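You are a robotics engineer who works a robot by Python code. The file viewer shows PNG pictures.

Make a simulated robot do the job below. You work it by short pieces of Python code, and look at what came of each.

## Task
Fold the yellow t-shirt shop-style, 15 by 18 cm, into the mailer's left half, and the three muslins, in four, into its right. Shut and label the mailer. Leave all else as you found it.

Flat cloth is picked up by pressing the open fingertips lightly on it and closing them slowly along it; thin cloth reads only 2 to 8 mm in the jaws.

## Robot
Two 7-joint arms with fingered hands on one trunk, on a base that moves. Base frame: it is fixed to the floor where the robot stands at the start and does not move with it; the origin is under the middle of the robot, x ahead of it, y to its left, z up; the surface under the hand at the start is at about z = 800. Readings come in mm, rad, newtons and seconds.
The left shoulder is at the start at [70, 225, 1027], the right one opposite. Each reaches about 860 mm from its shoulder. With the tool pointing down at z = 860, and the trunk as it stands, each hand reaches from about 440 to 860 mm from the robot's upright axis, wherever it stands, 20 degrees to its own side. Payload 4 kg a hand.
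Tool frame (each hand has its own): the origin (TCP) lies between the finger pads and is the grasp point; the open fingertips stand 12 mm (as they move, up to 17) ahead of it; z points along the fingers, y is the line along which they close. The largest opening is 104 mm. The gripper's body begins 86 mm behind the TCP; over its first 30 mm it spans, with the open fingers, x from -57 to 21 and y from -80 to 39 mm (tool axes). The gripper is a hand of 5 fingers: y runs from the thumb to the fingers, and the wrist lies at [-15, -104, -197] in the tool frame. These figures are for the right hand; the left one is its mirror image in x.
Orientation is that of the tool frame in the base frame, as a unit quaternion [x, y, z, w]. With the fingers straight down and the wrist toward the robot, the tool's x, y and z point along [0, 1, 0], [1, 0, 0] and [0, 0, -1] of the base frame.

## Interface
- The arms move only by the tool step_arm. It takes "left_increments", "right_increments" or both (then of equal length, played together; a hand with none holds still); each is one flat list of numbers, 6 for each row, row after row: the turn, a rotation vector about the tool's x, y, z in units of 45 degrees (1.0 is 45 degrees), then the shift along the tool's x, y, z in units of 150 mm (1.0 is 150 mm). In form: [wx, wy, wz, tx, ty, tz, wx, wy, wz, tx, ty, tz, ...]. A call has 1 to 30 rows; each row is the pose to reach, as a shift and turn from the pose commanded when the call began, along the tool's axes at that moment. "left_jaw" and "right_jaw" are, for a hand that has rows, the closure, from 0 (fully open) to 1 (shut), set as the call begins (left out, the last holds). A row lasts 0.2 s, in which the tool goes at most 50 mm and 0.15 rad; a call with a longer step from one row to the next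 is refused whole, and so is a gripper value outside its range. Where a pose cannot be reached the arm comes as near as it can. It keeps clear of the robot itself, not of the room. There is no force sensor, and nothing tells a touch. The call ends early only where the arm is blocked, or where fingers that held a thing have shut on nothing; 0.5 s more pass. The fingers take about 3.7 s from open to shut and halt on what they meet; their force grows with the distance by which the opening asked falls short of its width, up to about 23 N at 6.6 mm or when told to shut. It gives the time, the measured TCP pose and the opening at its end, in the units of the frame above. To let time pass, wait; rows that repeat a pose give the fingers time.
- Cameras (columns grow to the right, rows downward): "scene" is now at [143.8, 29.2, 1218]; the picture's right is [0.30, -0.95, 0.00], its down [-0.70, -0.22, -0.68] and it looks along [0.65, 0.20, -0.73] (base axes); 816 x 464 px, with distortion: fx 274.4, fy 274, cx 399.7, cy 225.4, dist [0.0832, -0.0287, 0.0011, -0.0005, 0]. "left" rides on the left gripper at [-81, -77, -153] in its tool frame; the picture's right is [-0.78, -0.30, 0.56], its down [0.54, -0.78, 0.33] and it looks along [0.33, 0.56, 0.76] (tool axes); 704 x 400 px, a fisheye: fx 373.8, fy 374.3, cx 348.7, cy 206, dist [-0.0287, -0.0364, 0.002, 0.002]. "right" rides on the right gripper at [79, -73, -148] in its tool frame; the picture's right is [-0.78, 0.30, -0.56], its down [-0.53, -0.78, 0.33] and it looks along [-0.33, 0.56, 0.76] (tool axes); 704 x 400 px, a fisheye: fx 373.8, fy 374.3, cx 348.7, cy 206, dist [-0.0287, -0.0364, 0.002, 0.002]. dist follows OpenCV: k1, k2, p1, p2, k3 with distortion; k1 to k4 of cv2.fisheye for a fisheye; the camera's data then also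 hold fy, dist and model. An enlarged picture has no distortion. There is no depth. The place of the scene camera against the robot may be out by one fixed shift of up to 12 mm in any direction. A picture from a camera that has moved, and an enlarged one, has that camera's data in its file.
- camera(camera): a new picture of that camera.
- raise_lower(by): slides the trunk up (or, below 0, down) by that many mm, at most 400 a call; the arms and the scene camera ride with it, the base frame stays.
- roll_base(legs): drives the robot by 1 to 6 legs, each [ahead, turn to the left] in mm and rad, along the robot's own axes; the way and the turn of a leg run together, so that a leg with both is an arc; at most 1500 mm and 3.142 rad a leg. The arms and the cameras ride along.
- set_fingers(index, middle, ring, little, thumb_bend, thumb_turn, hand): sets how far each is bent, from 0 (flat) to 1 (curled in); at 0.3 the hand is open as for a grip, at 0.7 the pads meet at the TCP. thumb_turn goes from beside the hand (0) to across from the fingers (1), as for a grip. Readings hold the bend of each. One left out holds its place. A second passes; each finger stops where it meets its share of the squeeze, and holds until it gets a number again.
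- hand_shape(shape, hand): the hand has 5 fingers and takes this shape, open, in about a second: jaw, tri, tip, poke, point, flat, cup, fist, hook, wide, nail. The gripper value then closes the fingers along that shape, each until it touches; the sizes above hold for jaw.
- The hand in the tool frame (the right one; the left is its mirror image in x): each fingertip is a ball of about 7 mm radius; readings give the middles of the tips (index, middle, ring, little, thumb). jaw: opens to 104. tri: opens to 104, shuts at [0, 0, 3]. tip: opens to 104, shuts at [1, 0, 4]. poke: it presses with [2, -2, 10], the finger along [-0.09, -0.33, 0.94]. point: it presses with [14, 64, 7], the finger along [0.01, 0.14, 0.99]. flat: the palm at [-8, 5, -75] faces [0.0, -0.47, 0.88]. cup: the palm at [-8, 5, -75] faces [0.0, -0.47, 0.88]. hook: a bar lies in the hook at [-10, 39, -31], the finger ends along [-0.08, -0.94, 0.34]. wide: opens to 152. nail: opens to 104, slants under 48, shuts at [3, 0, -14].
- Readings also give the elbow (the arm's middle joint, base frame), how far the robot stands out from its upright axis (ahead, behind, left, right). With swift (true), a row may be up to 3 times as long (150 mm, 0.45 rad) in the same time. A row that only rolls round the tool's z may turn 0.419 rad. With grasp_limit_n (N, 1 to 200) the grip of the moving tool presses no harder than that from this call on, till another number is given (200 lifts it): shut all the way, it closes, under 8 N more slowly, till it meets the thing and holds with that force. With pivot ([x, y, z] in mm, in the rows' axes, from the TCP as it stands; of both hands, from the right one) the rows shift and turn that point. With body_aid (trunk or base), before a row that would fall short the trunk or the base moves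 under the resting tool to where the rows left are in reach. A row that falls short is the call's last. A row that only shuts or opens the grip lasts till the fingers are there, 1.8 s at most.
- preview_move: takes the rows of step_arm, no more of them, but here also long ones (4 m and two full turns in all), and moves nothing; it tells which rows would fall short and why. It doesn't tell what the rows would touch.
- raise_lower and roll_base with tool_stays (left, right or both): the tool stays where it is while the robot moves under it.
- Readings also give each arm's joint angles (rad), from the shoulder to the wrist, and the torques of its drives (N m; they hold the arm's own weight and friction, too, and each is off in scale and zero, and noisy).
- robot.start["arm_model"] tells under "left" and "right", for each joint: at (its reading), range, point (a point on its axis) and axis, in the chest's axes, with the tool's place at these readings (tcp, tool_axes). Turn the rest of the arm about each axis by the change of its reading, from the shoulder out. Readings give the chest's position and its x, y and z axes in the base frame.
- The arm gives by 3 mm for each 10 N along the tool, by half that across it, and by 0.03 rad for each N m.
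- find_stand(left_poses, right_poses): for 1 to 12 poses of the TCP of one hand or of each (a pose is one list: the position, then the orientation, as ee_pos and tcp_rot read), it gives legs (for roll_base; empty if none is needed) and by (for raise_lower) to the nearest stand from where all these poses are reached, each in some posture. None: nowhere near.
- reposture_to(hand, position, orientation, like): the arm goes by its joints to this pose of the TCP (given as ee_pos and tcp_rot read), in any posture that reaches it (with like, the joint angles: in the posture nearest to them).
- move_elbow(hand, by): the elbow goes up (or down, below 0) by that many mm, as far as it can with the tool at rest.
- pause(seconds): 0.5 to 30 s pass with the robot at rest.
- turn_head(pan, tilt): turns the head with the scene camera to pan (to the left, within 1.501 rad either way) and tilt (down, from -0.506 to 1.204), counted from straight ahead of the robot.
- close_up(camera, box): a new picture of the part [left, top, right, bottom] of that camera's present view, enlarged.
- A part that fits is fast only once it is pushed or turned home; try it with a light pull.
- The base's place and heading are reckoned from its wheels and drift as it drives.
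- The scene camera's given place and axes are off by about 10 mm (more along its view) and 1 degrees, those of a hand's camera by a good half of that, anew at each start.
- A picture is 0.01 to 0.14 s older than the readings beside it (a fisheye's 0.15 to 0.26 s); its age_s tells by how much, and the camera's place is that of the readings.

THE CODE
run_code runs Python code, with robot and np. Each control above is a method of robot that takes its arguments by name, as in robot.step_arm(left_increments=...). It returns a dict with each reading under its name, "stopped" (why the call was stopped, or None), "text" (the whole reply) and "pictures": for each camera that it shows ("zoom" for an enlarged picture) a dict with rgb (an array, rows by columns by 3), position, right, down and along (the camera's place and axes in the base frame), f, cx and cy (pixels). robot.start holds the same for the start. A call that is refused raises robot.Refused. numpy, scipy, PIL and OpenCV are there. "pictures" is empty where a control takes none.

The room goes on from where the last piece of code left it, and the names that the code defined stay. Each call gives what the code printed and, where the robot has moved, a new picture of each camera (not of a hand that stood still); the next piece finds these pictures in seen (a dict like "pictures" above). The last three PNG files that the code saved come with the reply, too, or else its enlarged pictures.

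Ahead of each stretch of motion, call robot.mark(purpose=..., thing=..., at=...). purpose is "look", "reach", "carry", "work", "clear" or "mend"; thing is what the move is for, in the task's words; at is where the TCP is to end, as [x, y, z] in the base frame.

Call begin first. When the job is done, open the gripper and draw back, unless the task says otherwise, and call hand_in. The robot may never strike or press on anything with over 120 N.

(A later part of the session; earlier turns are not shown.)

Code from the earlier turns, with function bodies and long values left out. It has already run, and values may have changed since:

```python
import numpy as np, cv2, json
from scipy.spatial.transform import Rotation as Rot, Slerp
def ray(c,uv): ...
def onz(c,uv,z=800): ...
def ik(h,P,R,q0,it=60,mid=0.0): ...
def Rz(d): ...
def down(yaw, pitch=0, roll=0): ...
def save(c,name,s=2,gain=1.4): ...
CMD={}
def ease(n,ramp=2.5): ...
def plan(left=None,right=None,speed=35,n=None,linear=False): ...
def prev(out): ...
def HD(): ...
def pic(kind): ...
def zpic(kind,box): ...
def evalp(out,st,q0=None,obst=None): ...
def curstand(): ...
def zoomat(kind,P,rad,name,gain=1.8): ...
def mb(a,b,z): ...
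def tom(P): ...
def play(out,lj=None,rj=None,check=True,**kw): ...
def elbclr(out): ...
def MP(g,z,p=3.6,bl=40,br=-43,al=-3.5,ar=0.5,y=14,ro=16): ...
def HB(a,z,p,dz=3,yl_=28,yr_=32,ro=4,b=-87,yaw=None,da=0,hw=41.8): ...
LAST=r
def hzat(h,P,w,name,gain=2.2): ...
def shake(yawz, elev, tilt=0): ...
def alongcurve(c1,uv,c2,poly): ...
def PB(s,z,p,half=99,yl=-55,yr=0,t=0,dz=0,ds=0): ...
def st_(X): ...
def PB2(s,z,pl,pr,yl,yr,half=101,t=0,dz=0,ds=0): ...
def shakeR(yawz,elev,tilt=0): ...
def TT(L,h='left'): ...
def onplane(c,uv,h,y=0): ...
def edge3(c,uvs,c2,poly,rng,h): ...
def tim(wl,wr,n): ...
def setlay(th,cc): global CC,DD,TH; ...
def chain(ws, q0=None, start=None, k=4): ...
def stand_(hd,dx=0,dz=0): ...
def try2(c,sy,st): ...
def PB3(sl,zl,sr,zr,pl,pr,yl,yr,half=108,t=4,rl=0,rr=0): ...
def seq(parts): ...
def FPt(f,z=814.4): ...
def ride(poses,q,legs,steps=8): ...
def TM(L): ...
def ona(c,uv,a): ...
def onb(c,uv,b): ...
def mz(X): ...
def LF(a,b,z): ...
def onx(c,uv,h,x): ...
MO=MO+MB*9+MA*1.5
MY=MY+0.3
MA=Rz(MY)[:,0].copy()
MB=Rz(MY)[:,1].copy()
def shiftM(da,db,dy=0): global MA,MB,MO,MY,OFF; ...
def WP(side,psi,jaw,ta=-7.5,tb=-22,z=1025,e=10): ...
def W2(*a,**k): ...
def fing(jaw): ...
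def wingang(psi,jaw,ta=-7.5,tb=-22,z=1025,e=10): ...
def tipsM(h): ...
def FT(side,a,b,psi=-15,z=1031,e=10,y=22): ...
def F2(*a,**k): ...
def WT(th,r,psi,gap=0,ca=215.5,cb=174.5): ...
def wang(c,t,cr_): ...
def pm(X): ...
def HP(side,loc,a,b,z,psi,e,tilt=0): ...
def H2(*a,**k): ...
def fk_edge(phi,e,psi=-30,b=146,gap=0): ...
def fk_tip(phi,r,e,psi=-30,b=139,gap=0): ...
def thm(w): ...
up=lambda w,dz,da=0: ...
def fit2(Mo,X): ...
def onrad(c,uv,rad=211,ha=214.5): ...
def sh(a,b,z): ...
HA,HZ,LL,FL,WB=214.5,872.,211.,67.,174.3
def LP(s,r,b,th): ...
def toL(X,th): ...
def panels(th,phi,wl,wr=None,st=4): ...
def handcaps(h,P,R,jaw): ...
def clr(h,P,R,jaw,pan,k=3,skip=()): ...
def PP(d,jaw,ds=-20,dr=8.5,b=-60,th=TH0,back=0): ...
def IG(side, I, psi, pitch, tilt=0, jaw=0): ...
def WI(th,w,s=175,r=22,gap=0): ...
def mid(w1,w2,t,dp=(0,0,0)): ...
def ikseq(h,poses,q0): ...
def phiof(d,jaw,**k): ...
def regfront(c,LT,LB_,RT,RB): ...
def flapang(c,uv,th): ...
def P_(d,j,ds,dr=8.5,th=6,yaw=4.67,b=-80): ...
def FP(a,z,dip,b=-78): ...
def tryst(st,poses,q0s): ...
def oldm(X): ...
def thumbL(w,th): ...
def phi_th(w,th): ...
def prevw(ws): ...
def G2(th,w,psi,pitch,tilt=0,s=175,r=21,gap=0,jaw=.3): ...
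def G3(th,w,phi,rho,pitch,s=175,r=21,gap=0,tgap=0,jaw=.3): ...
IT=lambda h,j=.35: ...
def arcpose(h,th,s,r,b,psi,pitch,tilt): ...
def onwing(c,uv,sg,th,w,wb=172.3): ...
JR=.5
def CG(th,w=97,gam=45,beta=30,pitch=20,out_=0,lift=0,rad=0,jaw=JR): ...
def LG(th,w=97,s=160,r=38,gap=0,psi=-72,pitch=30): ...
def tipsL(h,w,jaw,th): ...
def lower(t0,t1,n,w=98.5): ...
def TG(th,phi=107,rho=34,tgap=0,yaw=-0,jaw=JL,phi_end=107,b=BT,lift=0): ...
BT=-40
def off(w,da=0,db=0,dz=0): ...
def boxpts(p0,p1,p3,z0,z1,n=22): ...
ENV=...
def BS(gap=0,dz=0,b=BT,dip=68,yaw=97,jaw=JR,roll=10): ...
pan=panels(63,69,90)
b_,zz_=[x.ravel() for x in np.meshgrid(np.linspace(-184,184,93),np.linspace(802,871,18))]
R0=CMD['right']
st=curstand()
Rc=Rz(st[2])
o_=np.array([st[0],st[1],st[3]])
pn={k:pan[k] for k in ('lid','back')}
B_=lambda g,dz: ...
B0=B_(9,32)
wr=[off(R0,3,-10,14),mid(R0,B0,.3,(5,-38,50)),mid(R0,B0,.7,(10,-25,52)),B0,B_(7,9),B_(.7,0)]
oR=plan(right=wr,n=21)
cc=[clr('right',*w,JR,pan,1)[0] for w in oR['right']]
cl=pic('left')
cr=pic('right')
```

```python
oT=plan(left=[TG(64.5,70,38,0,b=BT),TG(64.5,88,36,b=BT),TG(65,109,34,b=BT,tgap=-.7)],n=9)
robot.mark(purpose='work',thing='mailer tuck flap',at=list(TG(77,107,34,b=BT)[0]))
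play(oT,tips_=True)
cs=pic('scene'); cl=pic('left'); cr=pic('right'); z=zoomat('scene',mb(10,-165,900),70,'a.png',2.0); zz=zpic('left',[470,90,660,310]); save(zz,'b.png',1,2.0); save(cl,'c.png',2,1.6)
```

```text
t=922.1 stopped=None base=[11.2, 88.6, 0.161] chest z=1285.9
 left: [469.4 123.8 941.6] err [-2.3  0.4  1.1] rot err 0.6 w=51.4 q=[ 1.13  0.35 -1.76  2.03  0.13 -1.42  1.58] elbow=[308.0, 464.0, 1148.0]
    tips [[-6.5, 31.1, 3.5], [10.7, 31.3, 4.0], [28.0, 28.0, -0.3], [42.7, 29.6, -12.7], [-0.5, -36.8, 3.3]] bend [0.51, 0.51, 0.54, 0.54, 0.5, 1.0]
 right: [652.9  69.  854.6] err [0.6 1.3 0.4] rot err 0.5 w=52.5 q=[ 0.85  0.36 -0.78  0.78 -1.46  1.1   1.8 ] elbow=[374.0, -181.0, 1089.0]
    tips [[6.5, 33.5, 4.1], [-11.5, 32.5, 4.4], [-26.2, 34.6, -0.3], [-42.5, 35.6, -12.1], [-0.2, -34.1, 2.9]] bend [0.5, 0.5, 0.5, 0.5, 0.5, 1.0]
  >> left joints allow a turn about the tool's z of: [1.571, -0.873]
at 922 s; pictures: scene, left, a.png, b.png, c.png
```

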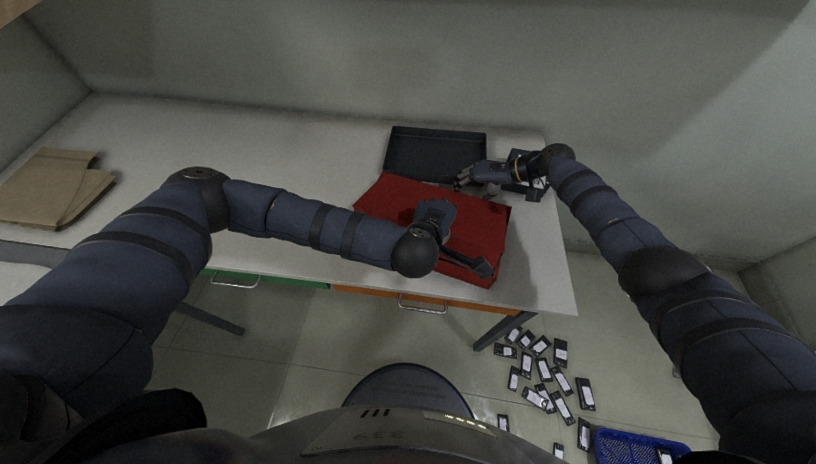

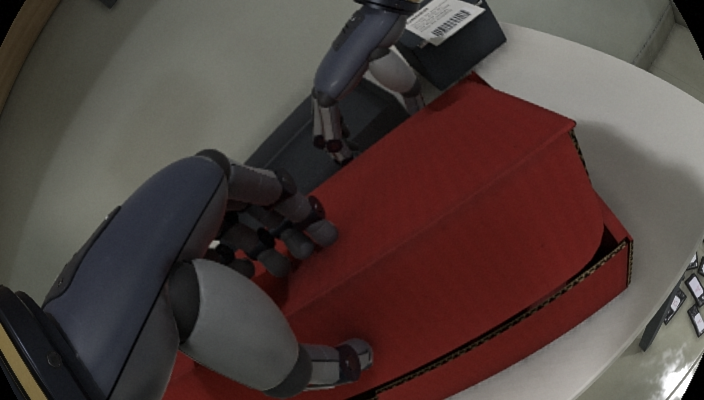

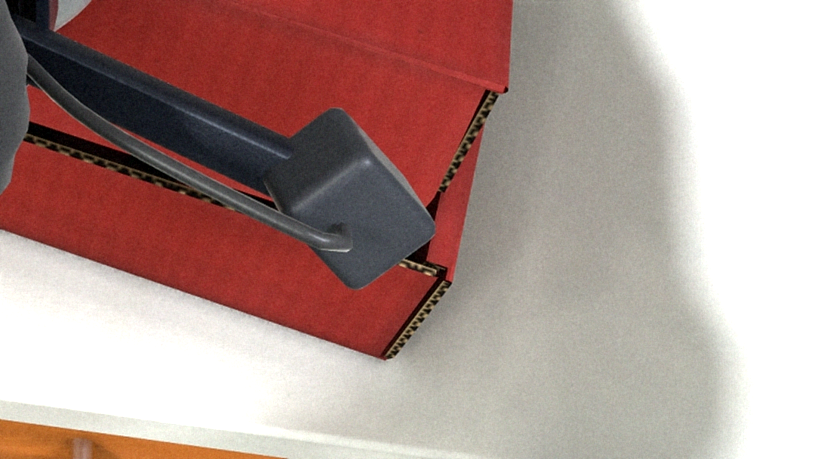

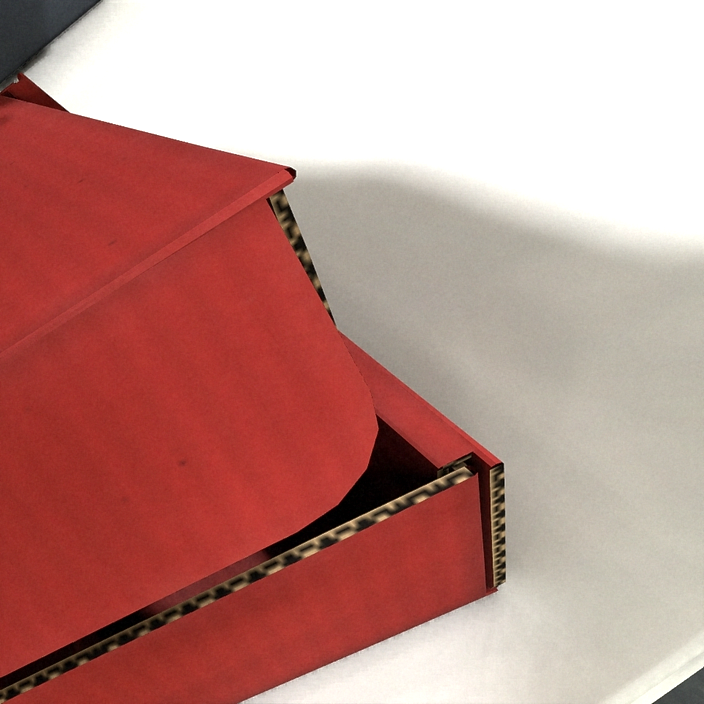

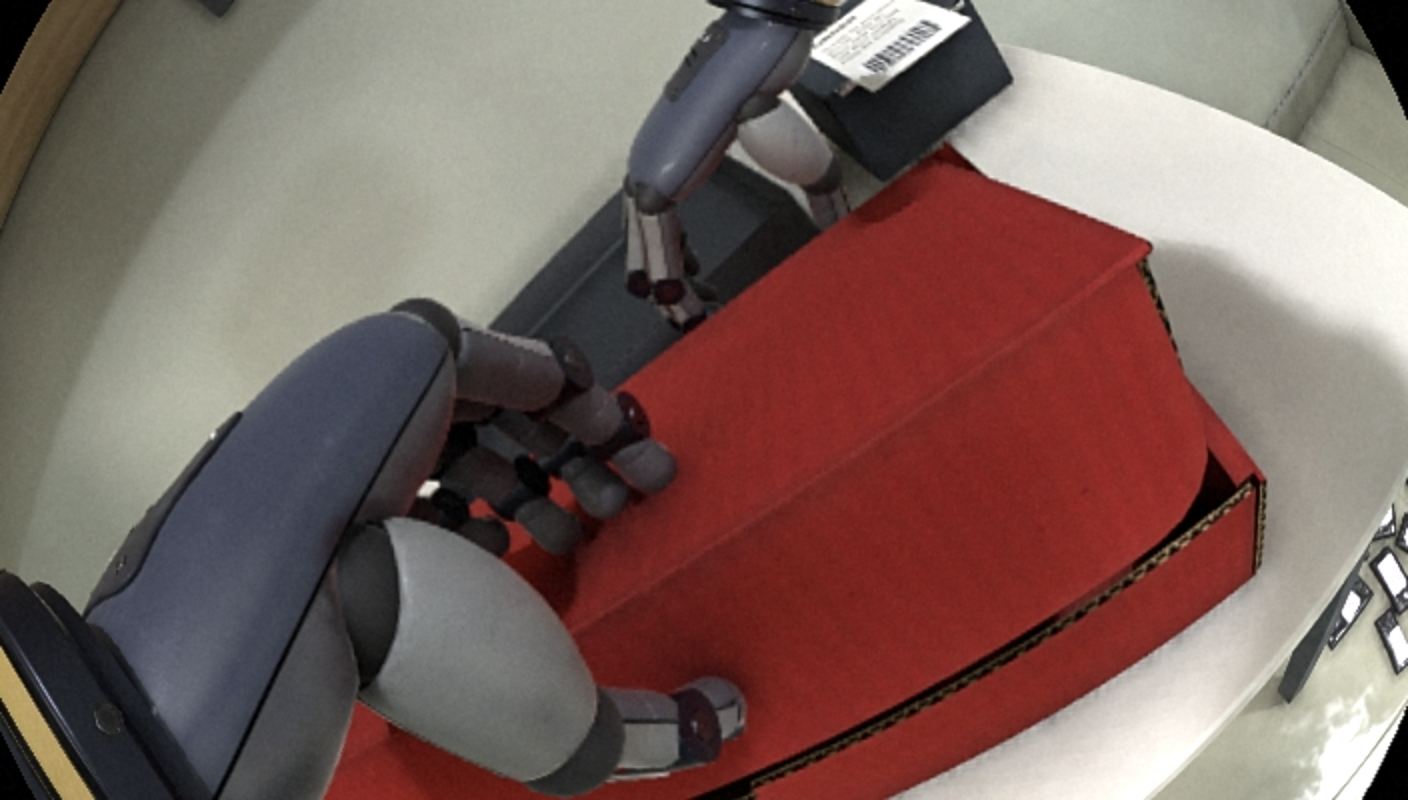

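```python
o=TM([('Rc',[(zz,(293,175)),(z,(506,90))]),('RF',[(zz,(503,464)),(z,(452,281))])])
print('rim',[pm(onz(zz,uv,872)) for uv in ((503,464),(440,478),(100,650))],[pm(onz(z,uv,872)) for uv in ((452,281),(420,268),(100,157))])
print('corner',onrad(zz,(293,175),212),pm(onb(zz,(293,175),-171.5)))
def flap2(c,uv,C):
    v=ray(c,uv)[0]; p=np.array(c['position']); t=np.arange(60,900,.1); X=p+t[:,None]*v; A_=tom(X)[:,0]; rr=np.hypot(A_-C[0],X[:,2]-C[2]); I=np.where(np.diff(np.sign(rr-68)))[0]
    return [pm(X[i]) for i in I]
C=pm(o['Rc']); print(C,flap2(zz,(130,608),C),flap2(zz,(30,657),C),flap2(z,(130,157),C))
print(tipsM('left'))
print('side edge',[pm(onb(zz,uv,-168)) for uv in ((268,197),(335,325),(378,420))])
```

```text
Rc mb [  29.6 -174.8] z 954.0 xy [442.  -9.] [0.1 0.1]
RF mb [   6.9 -186.2] z 874.6 xy [418. -17.] [0.6 0.6]
rim [array([   7.3, -186.5,  872. ]), array([  10. , -176.8,  872. ]), array([  7.2, -98.9, 872. ])] [array([   8.7, -187.1,  872. ]), array([   9.3, -177.2,  872. ]), array([  9.2, -75.5, 872. ])]
corner [  22.6 -171.3  962.2] [  23.  -171.5  961.7]
[  29.6 -174.8  954. ] [array([ -32.6, -120.3,  981.6]), array([   5.3, -111.6,  890.6])] [array([ -32.7, -108.5,  981.4]), array([  4.9, -87.2, 890.7])] [array([-36.4, -83.3, 970.5]), array([  3. , -84.1, 891.5])]
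[[ 71.9 -46.5 946.2]
 [ 72.3 -29.3 945.8]
 [ 68.1 -12.  949.3]
 [ 66.5   2.6 961.8]
 [  6.2 -40.1 929. ]]
side edge [array([  24.3, -168. ,  959. ]), array([  15.2, -168. ,  932.8]), array([   9.6, -168. ,  907.6])]
at 922 s; pictures: none, as the robot has not moved
```

```python
old=CMD['left']; shiftM(4.3,-1,.9)
w=TG(65,108,34,b=BT,tgap=-6,yaw=-.9); print(pm(w[0])-pm(old[0]))
play(plan(left=[w],n=4),tips_=True)
cl=pic('left'); z=zoomat('scene',mb(10,-165,900),70,'a.png',2.0); zz=zpic('left',[470,90,660,310]); save(zz,'b.png',1,2.0); z3=zoomat('scene',mb(10,165,900),70,'c.png',2.0)
```

```text
[ 9.6 -0.9 -0.5]
t=923.4 stopped=None base=[11.2, 88.6, 0.161] chest z=1285.9
 left: [478.5 121.7 939.4] err [-2.6  0.3 -0.6] rot err 0.6 w=53.9 q=[ 1.13  0.35 -1.75  2.    0.14 -1.4   1.57] elbow=[309.0, 462.0, 1148.0]
    tips [[-6.5, 31.1, 3.5], [10.7, 31.3, 4.0], [28.0, 28.0, -0.3], [42.7, 29.6, -12.7], [0.3, -37.6, 2.9]] bend [0.51, 0.51, 0.54, 0.54, 0.48, 1.0]
 right: [653.5  68.7 854.2] err [1.2 1.  0. ] rot err 0.4 w=52.1 q=[ 0.85  0.36 -0.78  0.77 -1.46  1.1   1.8 ] elbow=[374.0, -181.0, 1089.0]
    tips [[5.7, 31.7, 2.7], [-11.5, 32.5, 4.4], [-26.2, 34.6, -0.3], [-42.5, 35.6, -12.1], [-0.2, -34.1, 2.9]] bend [0.51, 0.5, 0.5, 0.5, 0.5, 1.0]
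  >> left joints allow a turn about the tool's z of: [1.571, -0.873]
at 923 s; pictures: scene, left, a.png, b.png, c.png
```

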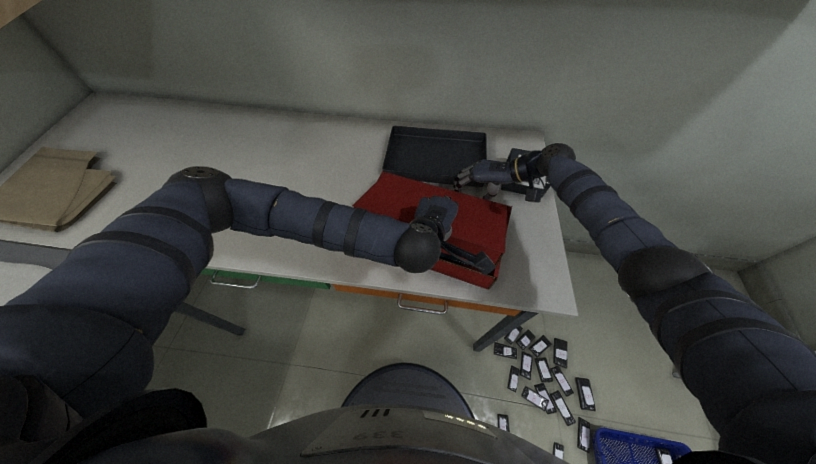

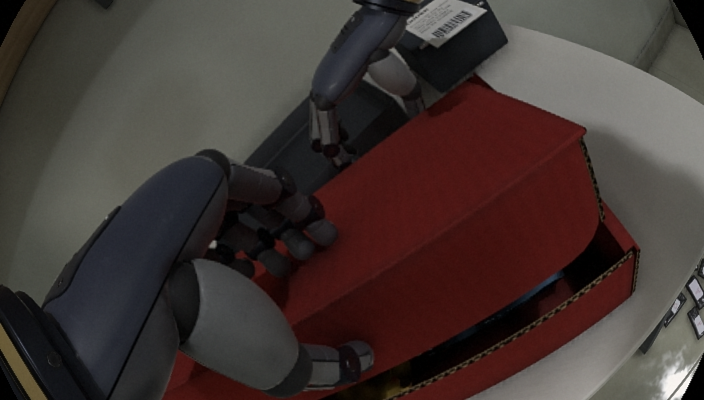

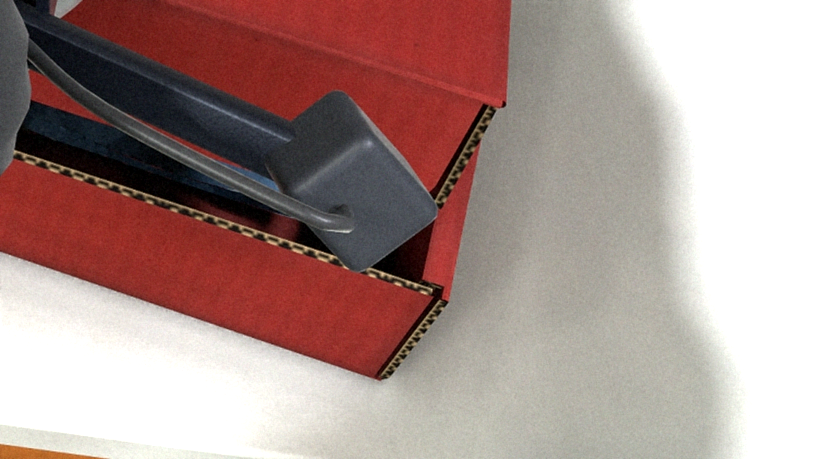

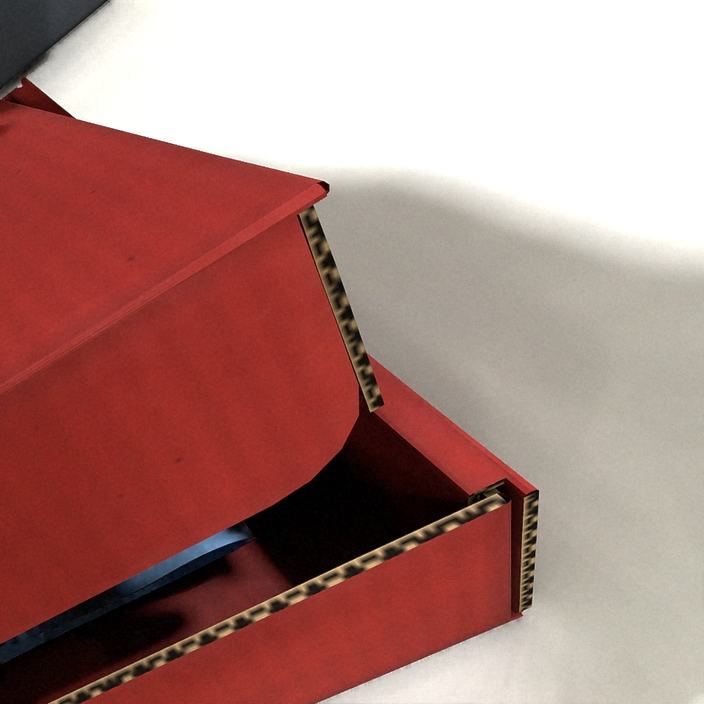

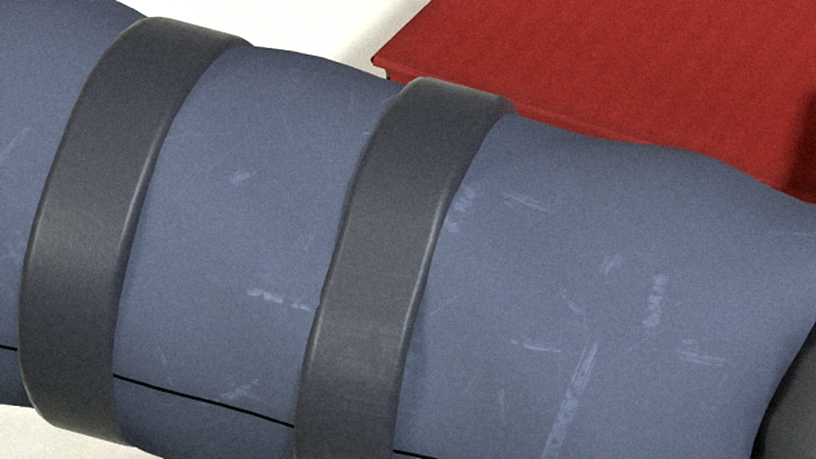

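```python
print('rim',[pm(onz(zz,uv,872)) for uv in ((538,491),(470,508),(100,678))],[pm(onz(z,uv,872)) for uv in ((448,300),(420,285),(100,178))])
C=onrad(zz,(326,190),212); print(C,flap2(zz,(130,575),C),flap2(zz,(30,626),C),flap2(z,(100,122),C),flap2(cl,(440,343),C),pm(onz(cl,(440,376),872)))
print(tipsM('left'))
```

```text
rim [array([   1.2, -186.7,  872. ]), array([   3.5, -176.5,  872. ]), array([  4. , -96.5, 872. ])] [array([   2.1, -186.9,  872. ]), array([   3.9, -178.1,  872. ]), array([  4.1, -78.5, 872. ])]
[  20.8 -173.5  958.3] [array([ -34.5, -122.6,  997.9]), array([  13.6, -115.9,  890.7])] [array([ -34.6, -113.2,  997.9]), array([ 13.6, -91.2, 890.7])] [array([-39.2, -73.2, 990.4]), array([ 13. , -73.3, 890.8])] [array([ -34.6, -104.3,  997.9]), array([ 13.4, -68. , 890.8])] [  2.7 -55.3 872. ]
[[ 76.1 -47.7 943.9]
 [ 76.8 -30.5 943.5]
 [ 72.9 -13.1 946.9]
 [ 71.6   1.6 959.4]
 [  9.7 -39.5 927. ]]
at 923 s; pictures: none, as the robot has not moved
```

```python
def hinge_rot(w,deg):
    Q=Rot.from_rotvec(-MB*np.radians(deg)).as_matrix(); O=mb(HA+1,0,HZ); return (O+Q@(w[0]-O),Q@w[1])
L0=CMD['left']; oD={'left':[hinge_rot(L0,11.5*t) for t in ease(7)]}; print(pm(oD['left'][-1][0]),pm(L0[0]))
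robot.mark(purpose='work',thing='mailer lid',at=list(oD['left'][-1][0]))
play(oD,tips_=True); print(tipsM('left'))
cl=pic('left'); z=zoomat('scene',mb(100,0,880),240,'a.png',1.8); zz=zpic('left',[470,70,660,290]); save(zz,'b.png',1,2.0); save(cl,'c.png',2,1.6)
```

```text
[ 37.8 -40.5 905.2] [ 48.  -40.5 940. ]
t=925.1 stopped=None base=[11.2, 88.6, 0.161] chest z=1286.3
 left: [468.  122.9 905.4] err [-3.   0.4  0.2] rot err 0.7 w=52.1 q=[ 1.01  0.35 -1.88  1.96 -0.25 -1.41  1.71] elbow=[289.0, 460.0, 1114.0]
    tips [[-5.3, 32.7, 3.9], [11.1, 34.2, 3.3], [27.4, 33.8, -0.2], [43.4, 36.1, -11.3], [0.2, -34.4, 3.4]] bend [0.5, 0.5, 0.5, 0.5, 0.5, 1.0]
 right: [653.4  68.7 854.7] err [1.1 1.  0.5] rot err 0.5 w=52.1 q=[ 0.85  0.36 -0.78  0.77 -1.46  1.1   1.8 ] elbow=[374.0, -181.0, 1090.0]
    tips [[6.5, 32.8, 3.8], [-11.5, 32.5, 4.4], [-26.2, 34.6, -0.3], [-42.5, 35.6, -12.1], [-0.2, -34.1, 2.9]] bend [0.5, 0.5, 0.5, 0.5, 0.5, 1.0]
  >> left joints allow a turn about the tool's z of: [3.316, -1.396]
[[ 65.7 -46.5 916.3]
 [ 67.1 -30.2 917.7]
 [ 65.5 -13.9 920.8]
 [ 63.    2.1 932. ]
 [  5.4 -39.4 887.1]]
at 925 s; pictures: scene, left, a.png, b.png, c.png
```

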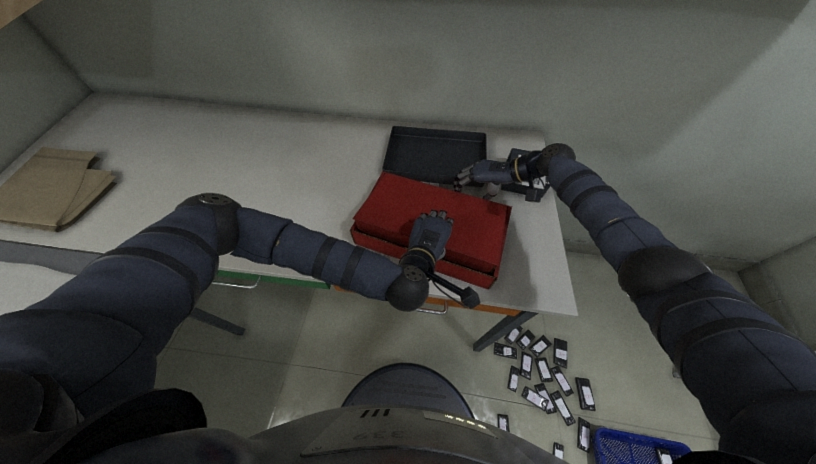

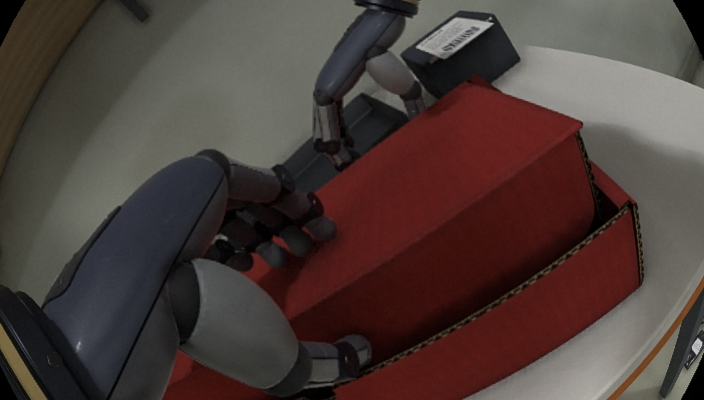

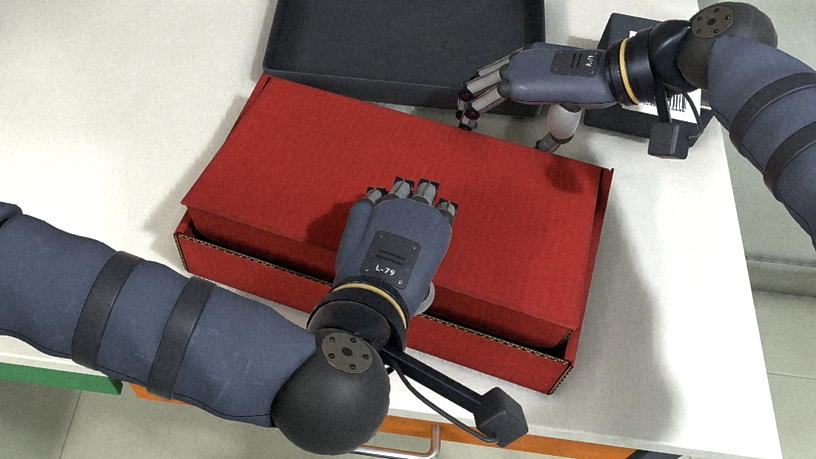

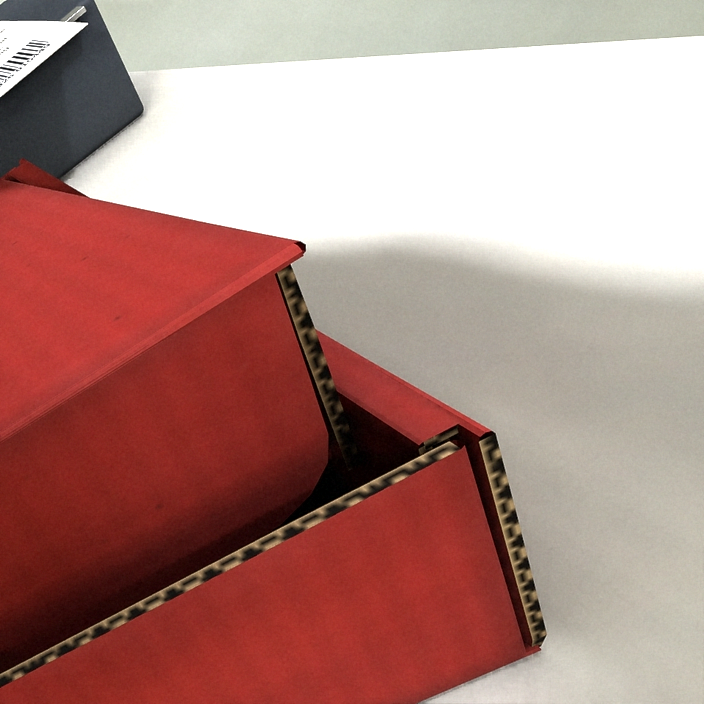

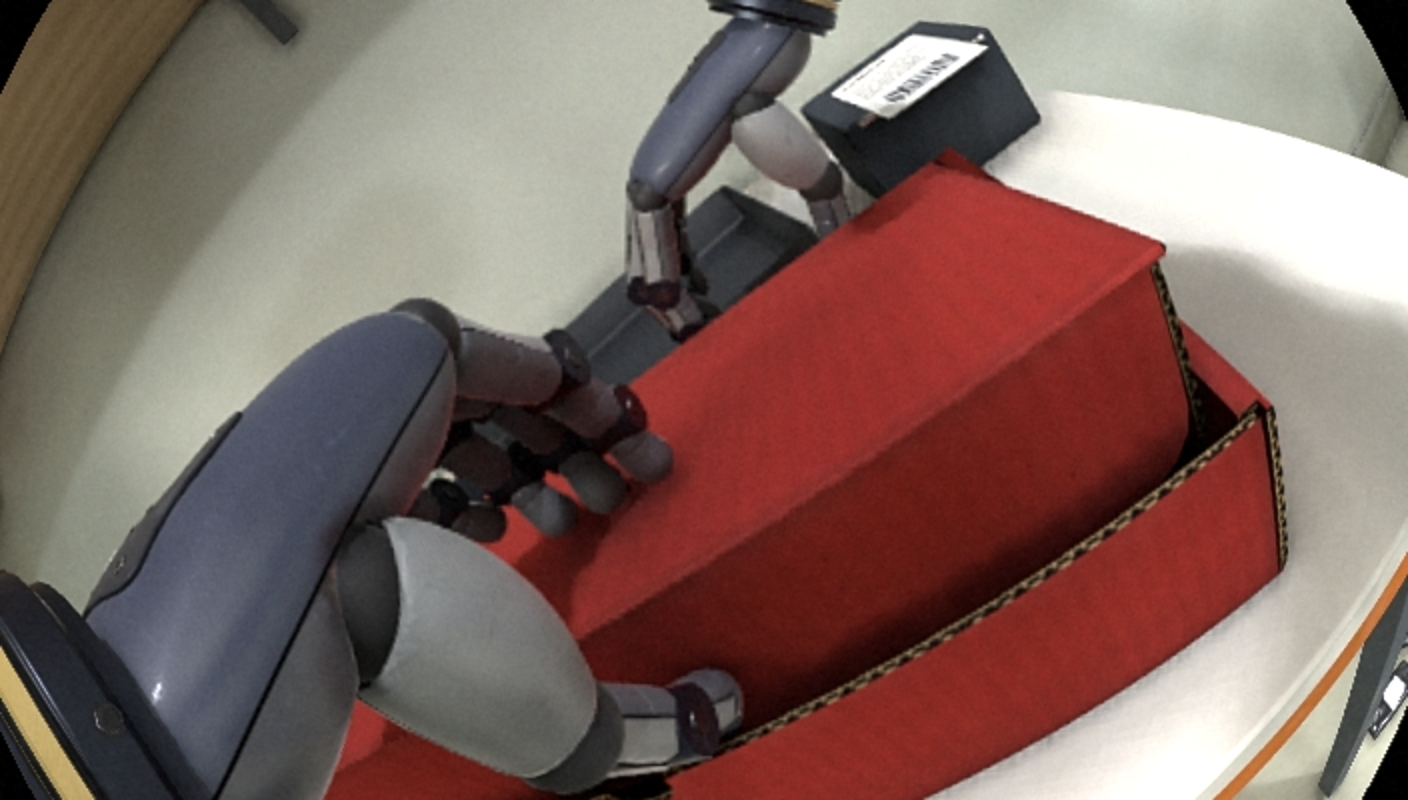

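```python
def FL_(a,z,dip,jaw,b=-38): 
    R=down(MY-.9,90-dip); return (mb(a,b,z)-R@np.array([2.5,59.2-52*jaw,3.7]),R)
L0=CMD['left']; F0=pm(L0[0]+L0[1]@np.array([2.5,33.2,3.7])); d0=np.degrees(np.arcsin(-L0[1][2,2])); print(F0,d0)
oP={'left':[]}
for i in range(1,7):
    t=i/6; s=t*t*(3-2*t); oP['left'].append(FL_(F0[0]-6*s,F0[2]-1*s,d0+(82-d0)*min(1,s*1.15),max(.25,.5-.052*i),F0[1]))
for t in ease(9): oP['left'].append(FL_(F0[0]-6-5*t,F0[2]-1+(880-F0[2]+1)*t,82,.25,F0[1]))
print([pm(p+R@np.array([0,-60.2+52*max(.25,.5-.052*(i+1)),3])) for i,(p,R) in enumerate(oP['left'][:7])])
play(oP,lj=.25,tips_=True); print(tipsM('left'),LAST['left_joint torques'])
cl=pic('left'); z=zoomat('scene',mb(100,0,880),240,'a.png',1.8); zz=zpic('left',[470,70,690,330]); save(zz,'b.png',1,2.0); z3=zoomat('scene',mb(10,165,870),50,'c.png',2.0)
```

```text
[ 69.1 -38.5 916.9] 63.305637836968145
[array([  2.4, -40. , 886.6]), array([ -5.7, -39.8, 889.1]), array([-14.5, -39.7, 894.1]), array([-23. , -39.6, 900.2]), array([-29.1, -39.5, 903.7]), array([-29.5, -39.5, 903.6]), array([-29.7, -39.5, 902.5])]
t=928.4 stopped=None base=[11.2, 88.6, 0.161] chest z=1286.6
 left: [445.2 126.1 879.1] err [-0.   0.6  1.9] rot err 0.5 w=77.0 q=[ 1.04  0.35 -1.81  1.95  0.15 -1.35  1.59] elbow=[296.0, 460.0, 1123.0]
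    tips [[-6.5, 46.2, 4.1], [11.3, 45.1, 3.8], [26.9, 45.9, 0.2], [42.9, 48.7, -13.8], [-0.4, -47.7, 2.5]] bend [0.4, 0.4, 0.4, 0.4, 0.41, 0.98]
 right: [652.2  68.9 853.8] err [-0.1  1.2 -0.4] rot err 0.5 w=51.8 q=[ 0.85  0.36 -0.78  0.77 -1.46  1.11  1.79] elbow=[374.0, -181.0, 1090.0]
    tips [[6.5, 32.8, 3.8], [-11.5, 32.5, 4.4], [-26.2, 34.6, -0.3], [-42.5, 35.6, -12.1], [-0.2, -34.1, 2.9]] bend [0.5, 0.5, 0.5, 0.5, 0.5, 1.0]
  >> left joints allow a turn about the tool's z of: [1.396, -1.745]
[[ 57.9 -47.2 881.6]
 [ 57.2 -29.4 881.8]
 [ 57.8 -13.8 885.6]
 [ 58.9   2.1 899.9]
 [-35.1 -39.1 869.8]] [9.99, -0.42, 5.07, 3.04, -0.06, -0.03, 0.07]
at 928 s; pictures: scene, left, a.png, b.png, c.png
```

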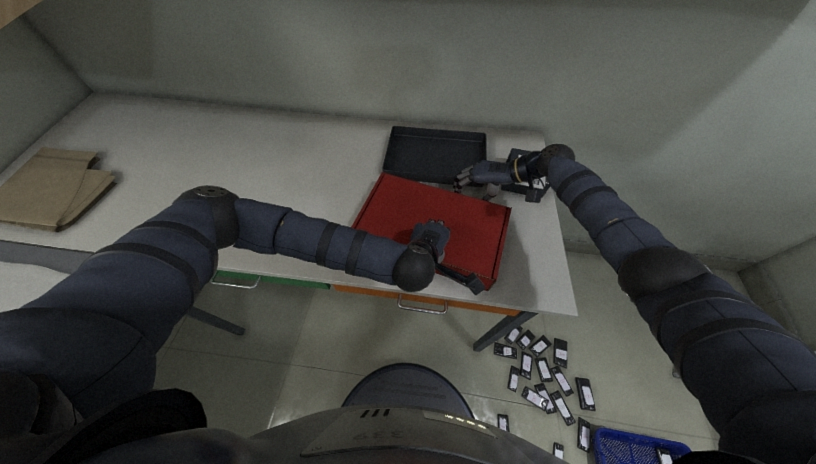

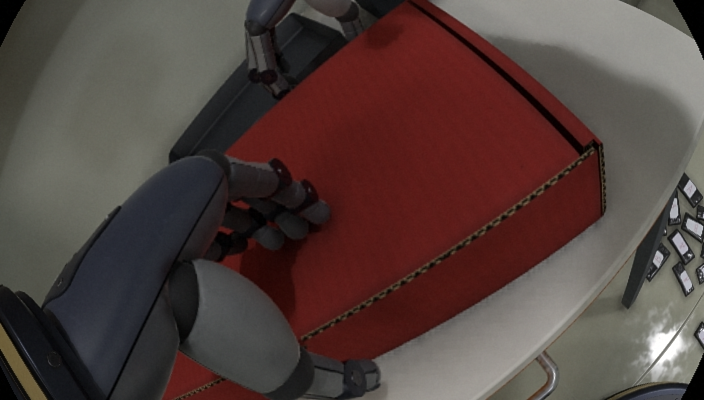

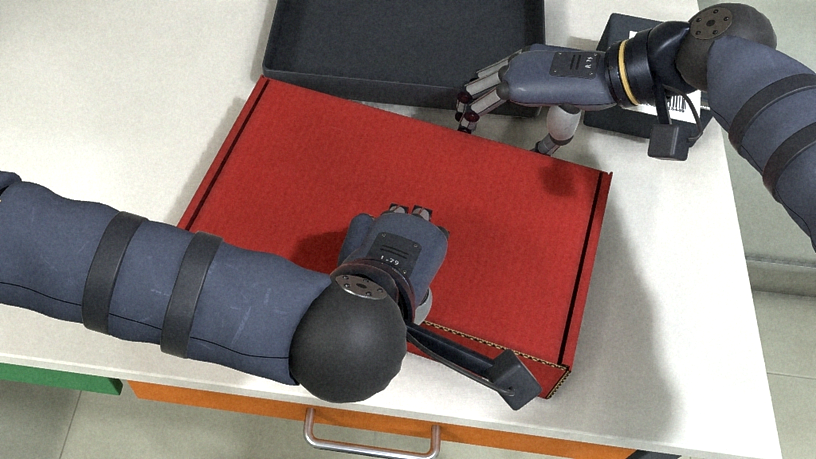

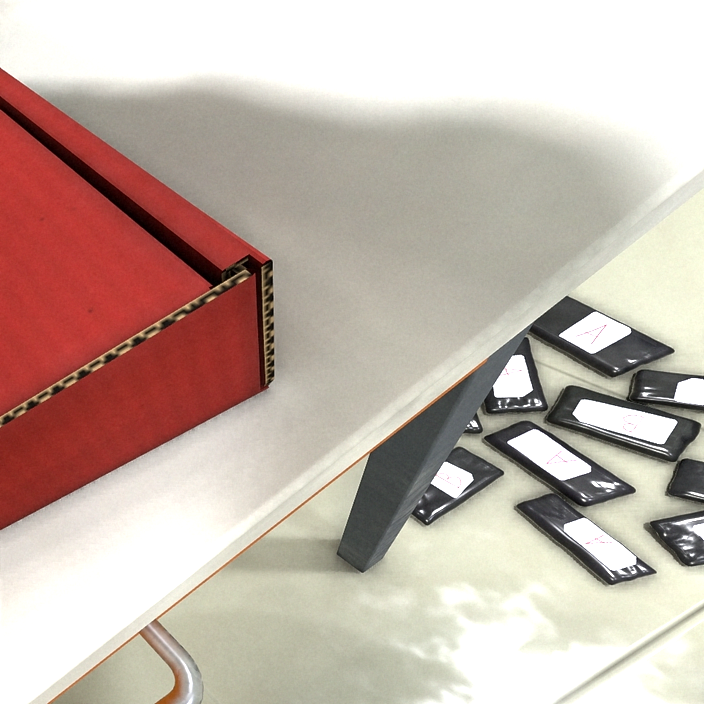

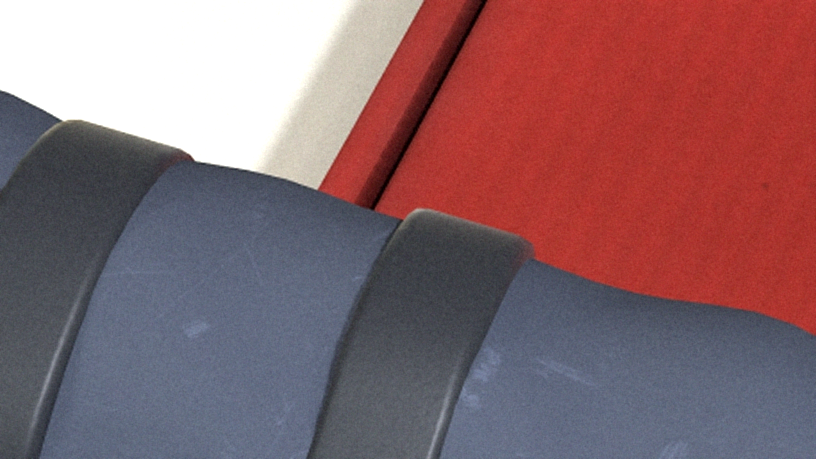

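```python
pan=panels(90,90,90); pan['back']=MO+214.5*MA+b_[:,None]*MB+zz_[:,None]*[0,0,1]; pan.update(ENV)
RG=down(-1.5,90-38); PRE=(np.array([668.,-88,905]),RG)
R0=CMD['right']; U=off(R0,8,-4,62)
wr=[off(R0,6,0,16),U,mid(U,PRE,.4,(-5,-10,28)),mid(U,PRE,.75,(-8,-8,22)),PRE]
def LPR(a,b,z,yaw=-50,dip=72,jaw=.75):
    R=down(MY+yaw,90-dip); return (mb(a,b,z)-R@np.array([2.5,59.2-52*jaw,3.7]),R)
L0=CMD['left']; LWAIT=LPR(120,150,975)
wl=[off(L0,0,0,14),off(L0,0,6,48),mid(off(L0,0,6,48),LWAIT,.4,(0,0,12)),mid(off(L0,0,6,48),LWAIT,.75,(0,0,6)),LWAIT]
E1=tim(wl,wr,20)
cc=[clr('right',*w,min(.65,.5+.05*i),pan,1)[0] for i,w in enumerate(E1['right'])]; print(cc); cl_=[clr('left',*w,min(.75,.25+.05*i),pan,1)[0] for i,w in enumerate(E1['left'])]; print(cl_[:8])
print(evalp(E1,curstand()))
print(prev(E1)[:40])
for dz in (0,): print(clr('right',np.array([730,-88,875.]),RG,1,pan,8))
```

```text
[(-1.4, 'ind3-lid'), (5.8, 'th2-lid'), (26.2, 'thtip-lid'), (34.3, 'thtip-lid'), (38.8, 'thtip-lid'), (42.3, 'thtip-lid'), (44.5, 'thtip-lid'), (45.6, 'thtip-lid'), (45.6, 'thtip-lid'), (44.6, 'thtip-lid'), (43.3, 'thtip-lid'), (41.5, 'thtip-back'), (39.9, 'thtip-back'), (39.0, 'thtip-back'), (39.1, 'thtip-back'), (39.3, 'thtip-side'), (39.8, 'th2-side'), (40.5, 'th2-side'), (40.3, 'th1-back'), (40.3, 'cam-lid')]
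[(5.0, 'indtip-lid'), (19.8, 'indtip-lid'), (44.0, 'indtip-lid'), (50.2, 'thtip-flap'), (53.6, 'thtip-flap'), (56.3, 'thtip-flap'), (59.4, 'thtip-flap'), (62.9, 'thtip-lid')]
({'left': [0, (0.41, 4), (6, 'fing-lid')], 'right': [0, (0.25, 2), (-36, 'palm-lid')]}, (148, 'palm-cam'), {'left': array([ 1.193,  0.87 , -1.508,  1.538,  2.078, -0.557, -0.939]), 'right': array([ 0.036, -0.146,  0.253,  1.584, -2.14 ,  0.069,  1.989])})
every row is in reach
left fingertips at
[(-6.6, 'th2-label'), (-4.1, 'thtip-label'), (-0.1, 'midtip-label'), (0.1, 'indtip-label'), (2.6, 'ringtip-label'), (4.0, 'th1-label'), (5.9, 'ind3-label'), (5.9, 'mid3-label')]
at 928 s; pictures: scene
```

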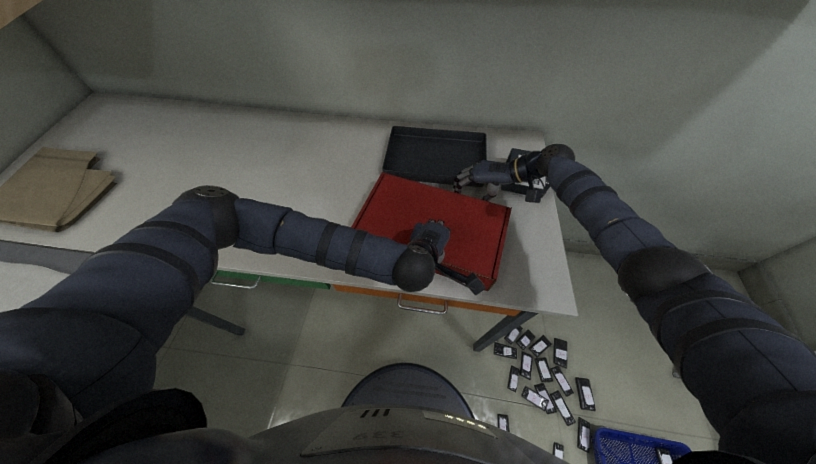

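```python
robot.mark(purpose='reach',thing='label',at=list(PRE[0]))
play(E1,lj=.75,rj=.65,tips_=True)
cs=pic('scene'); cl=pic('left'); cr=pic('right'); z=zoomat('scene',mb(100,0,880),240,'a.png',1.8); zd=zoomat('scene',np.array([775,-87,870.]),75,'b.png',1.3); save(cr,'c.png',2,1.6)
```

```text
t=932.9 stopped=None base=[11.2, 88.6, 0.161] chest z=1286.9
 left: [560.4 318.1 972.9] err [ 0.7 -0.5  0.6] rot err 0.5 w=25.5 q=[ 1.83  0.63 -2.54  1.53  0.57  0.41  1.02] elbow=[277.0, 550.0, 1342.0]
    tips [[-5.7, 20.4, 3.7], [10.5, 19.5, 3.8], [26.3, 20.0, 1.4], [42.0, 22.9, -12.0], [0.3, -21.2, 2.7]] bend [0.61, 0.6, 0.6, 0.6, 0.61, 1.0]
 right: [668.5 -86.1 904.8] err [ 0.5  1.9 -0.2] rot err 0.6 w=36.4 q=[ 0.03 -0.11  0.21  1.58 -2.58  0.05  2.46] elbow=[138.0, -84.0, 959.0]
    tips [[5.1, 25.3, 3.7], [-11.4, 25.3, 3.2], [-26.8, 26.0, -0.1], [-41.5, 27.9, -12.5], [-0.4, -25.6, 2.5]] bend [0.56, 0.57, 0.56, 0.56, 0.56, 1.0]
  >> left joints allow a turn about the tool's z of: [6.283, -3.316] | right joints allow a turn about the tool's z of: [0.0, -1.571]
at 933 s; pictures: scene, right, left, a.png, b.png, c.png
```

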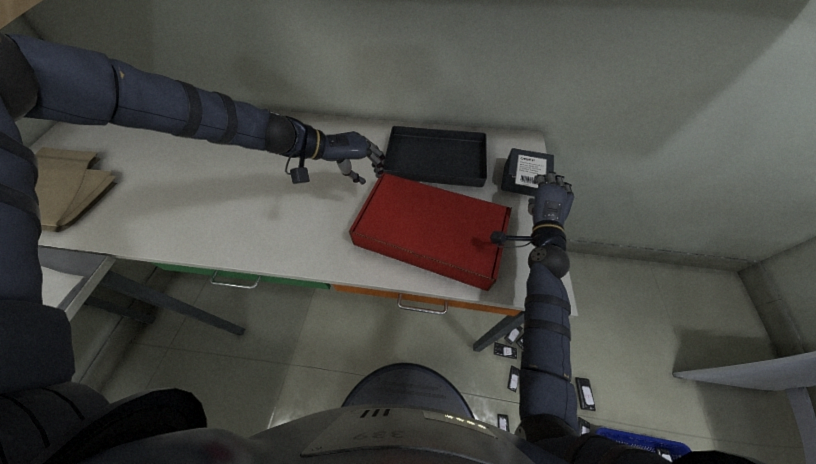

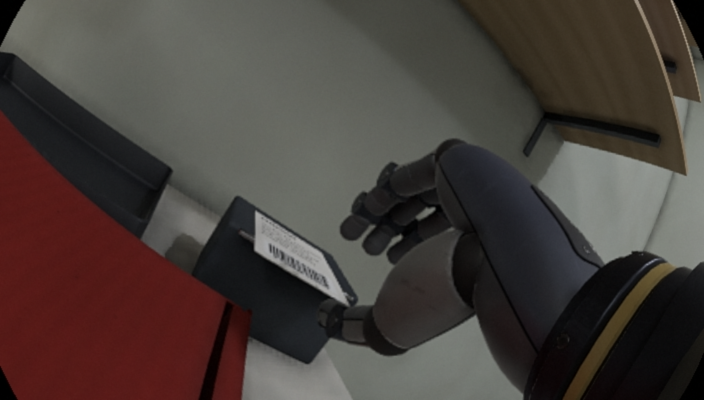

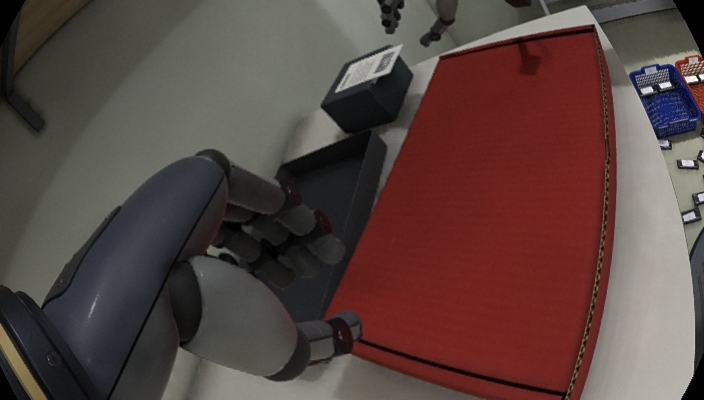

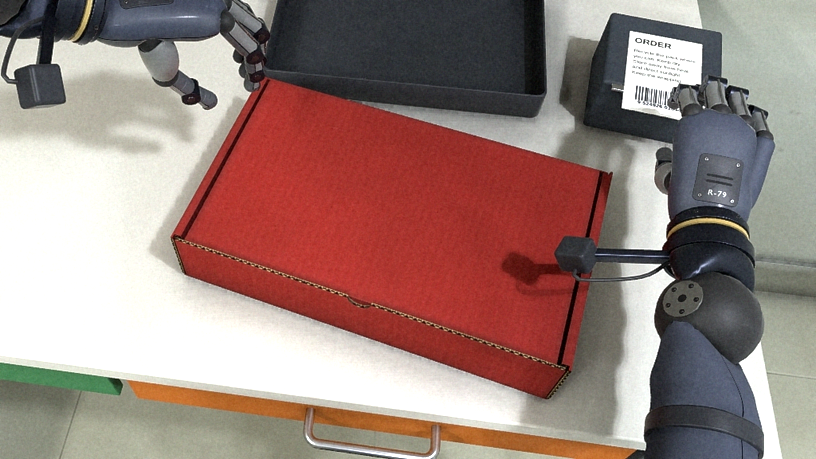

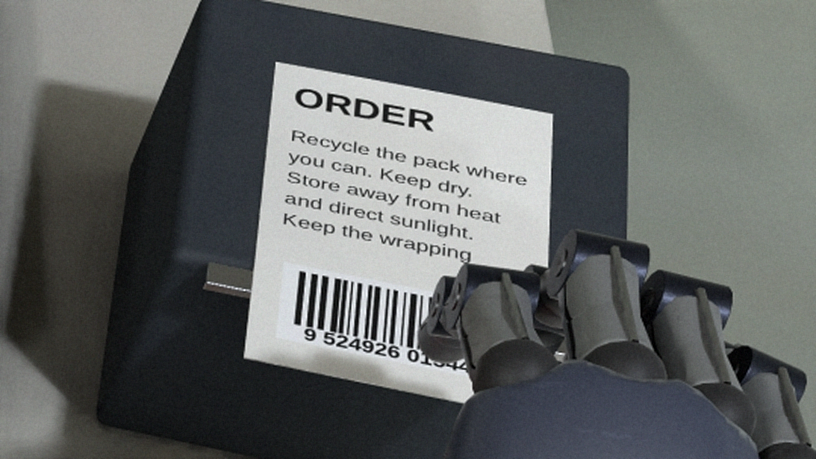

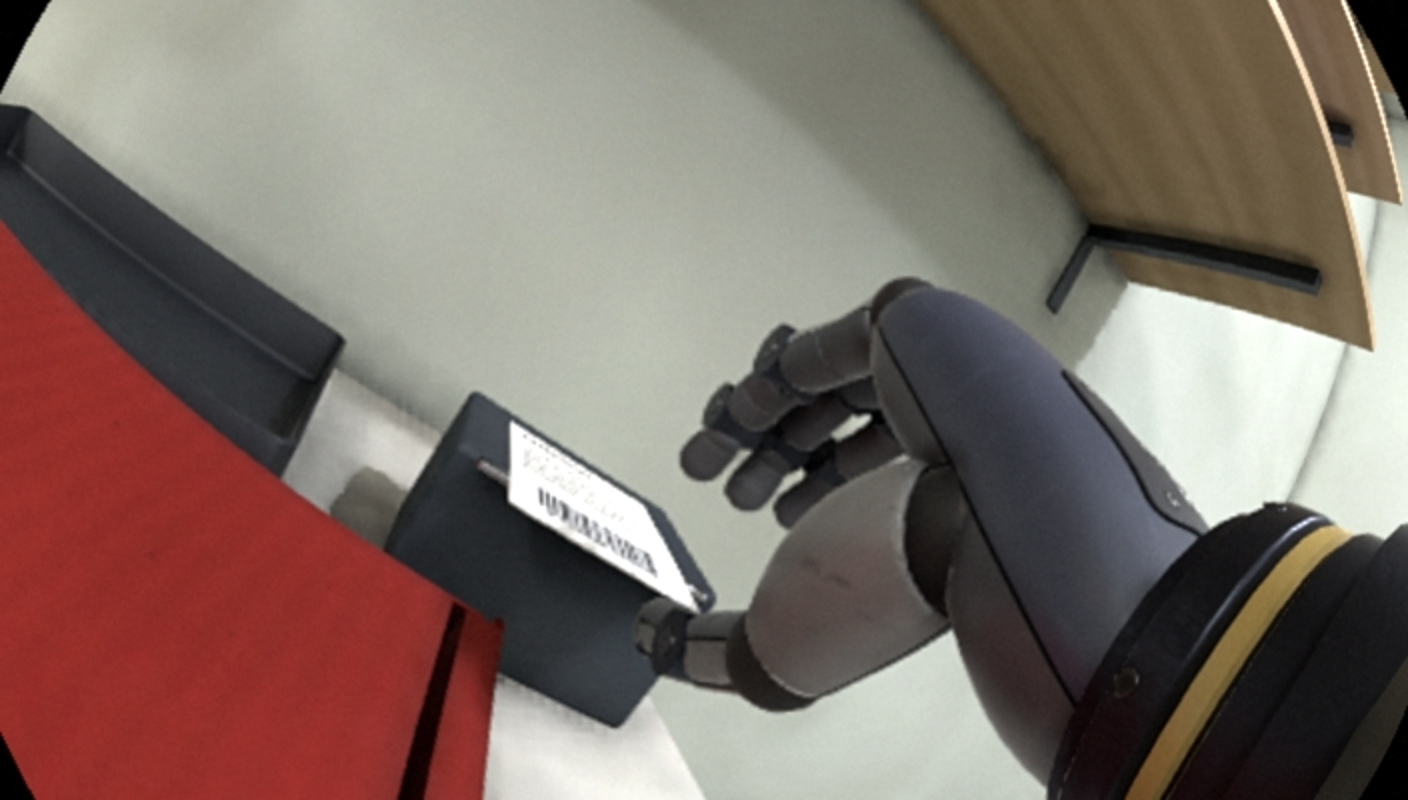

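```python
zr=zpic('right',[215,180,375,330]); save(zr,'a.png',1,1.5); zl=zpic('left',[315,25,425,135]); save(zl,'b.png',1,1.5)
```

```text
at 933 s; pictures: a.png, b.png
```

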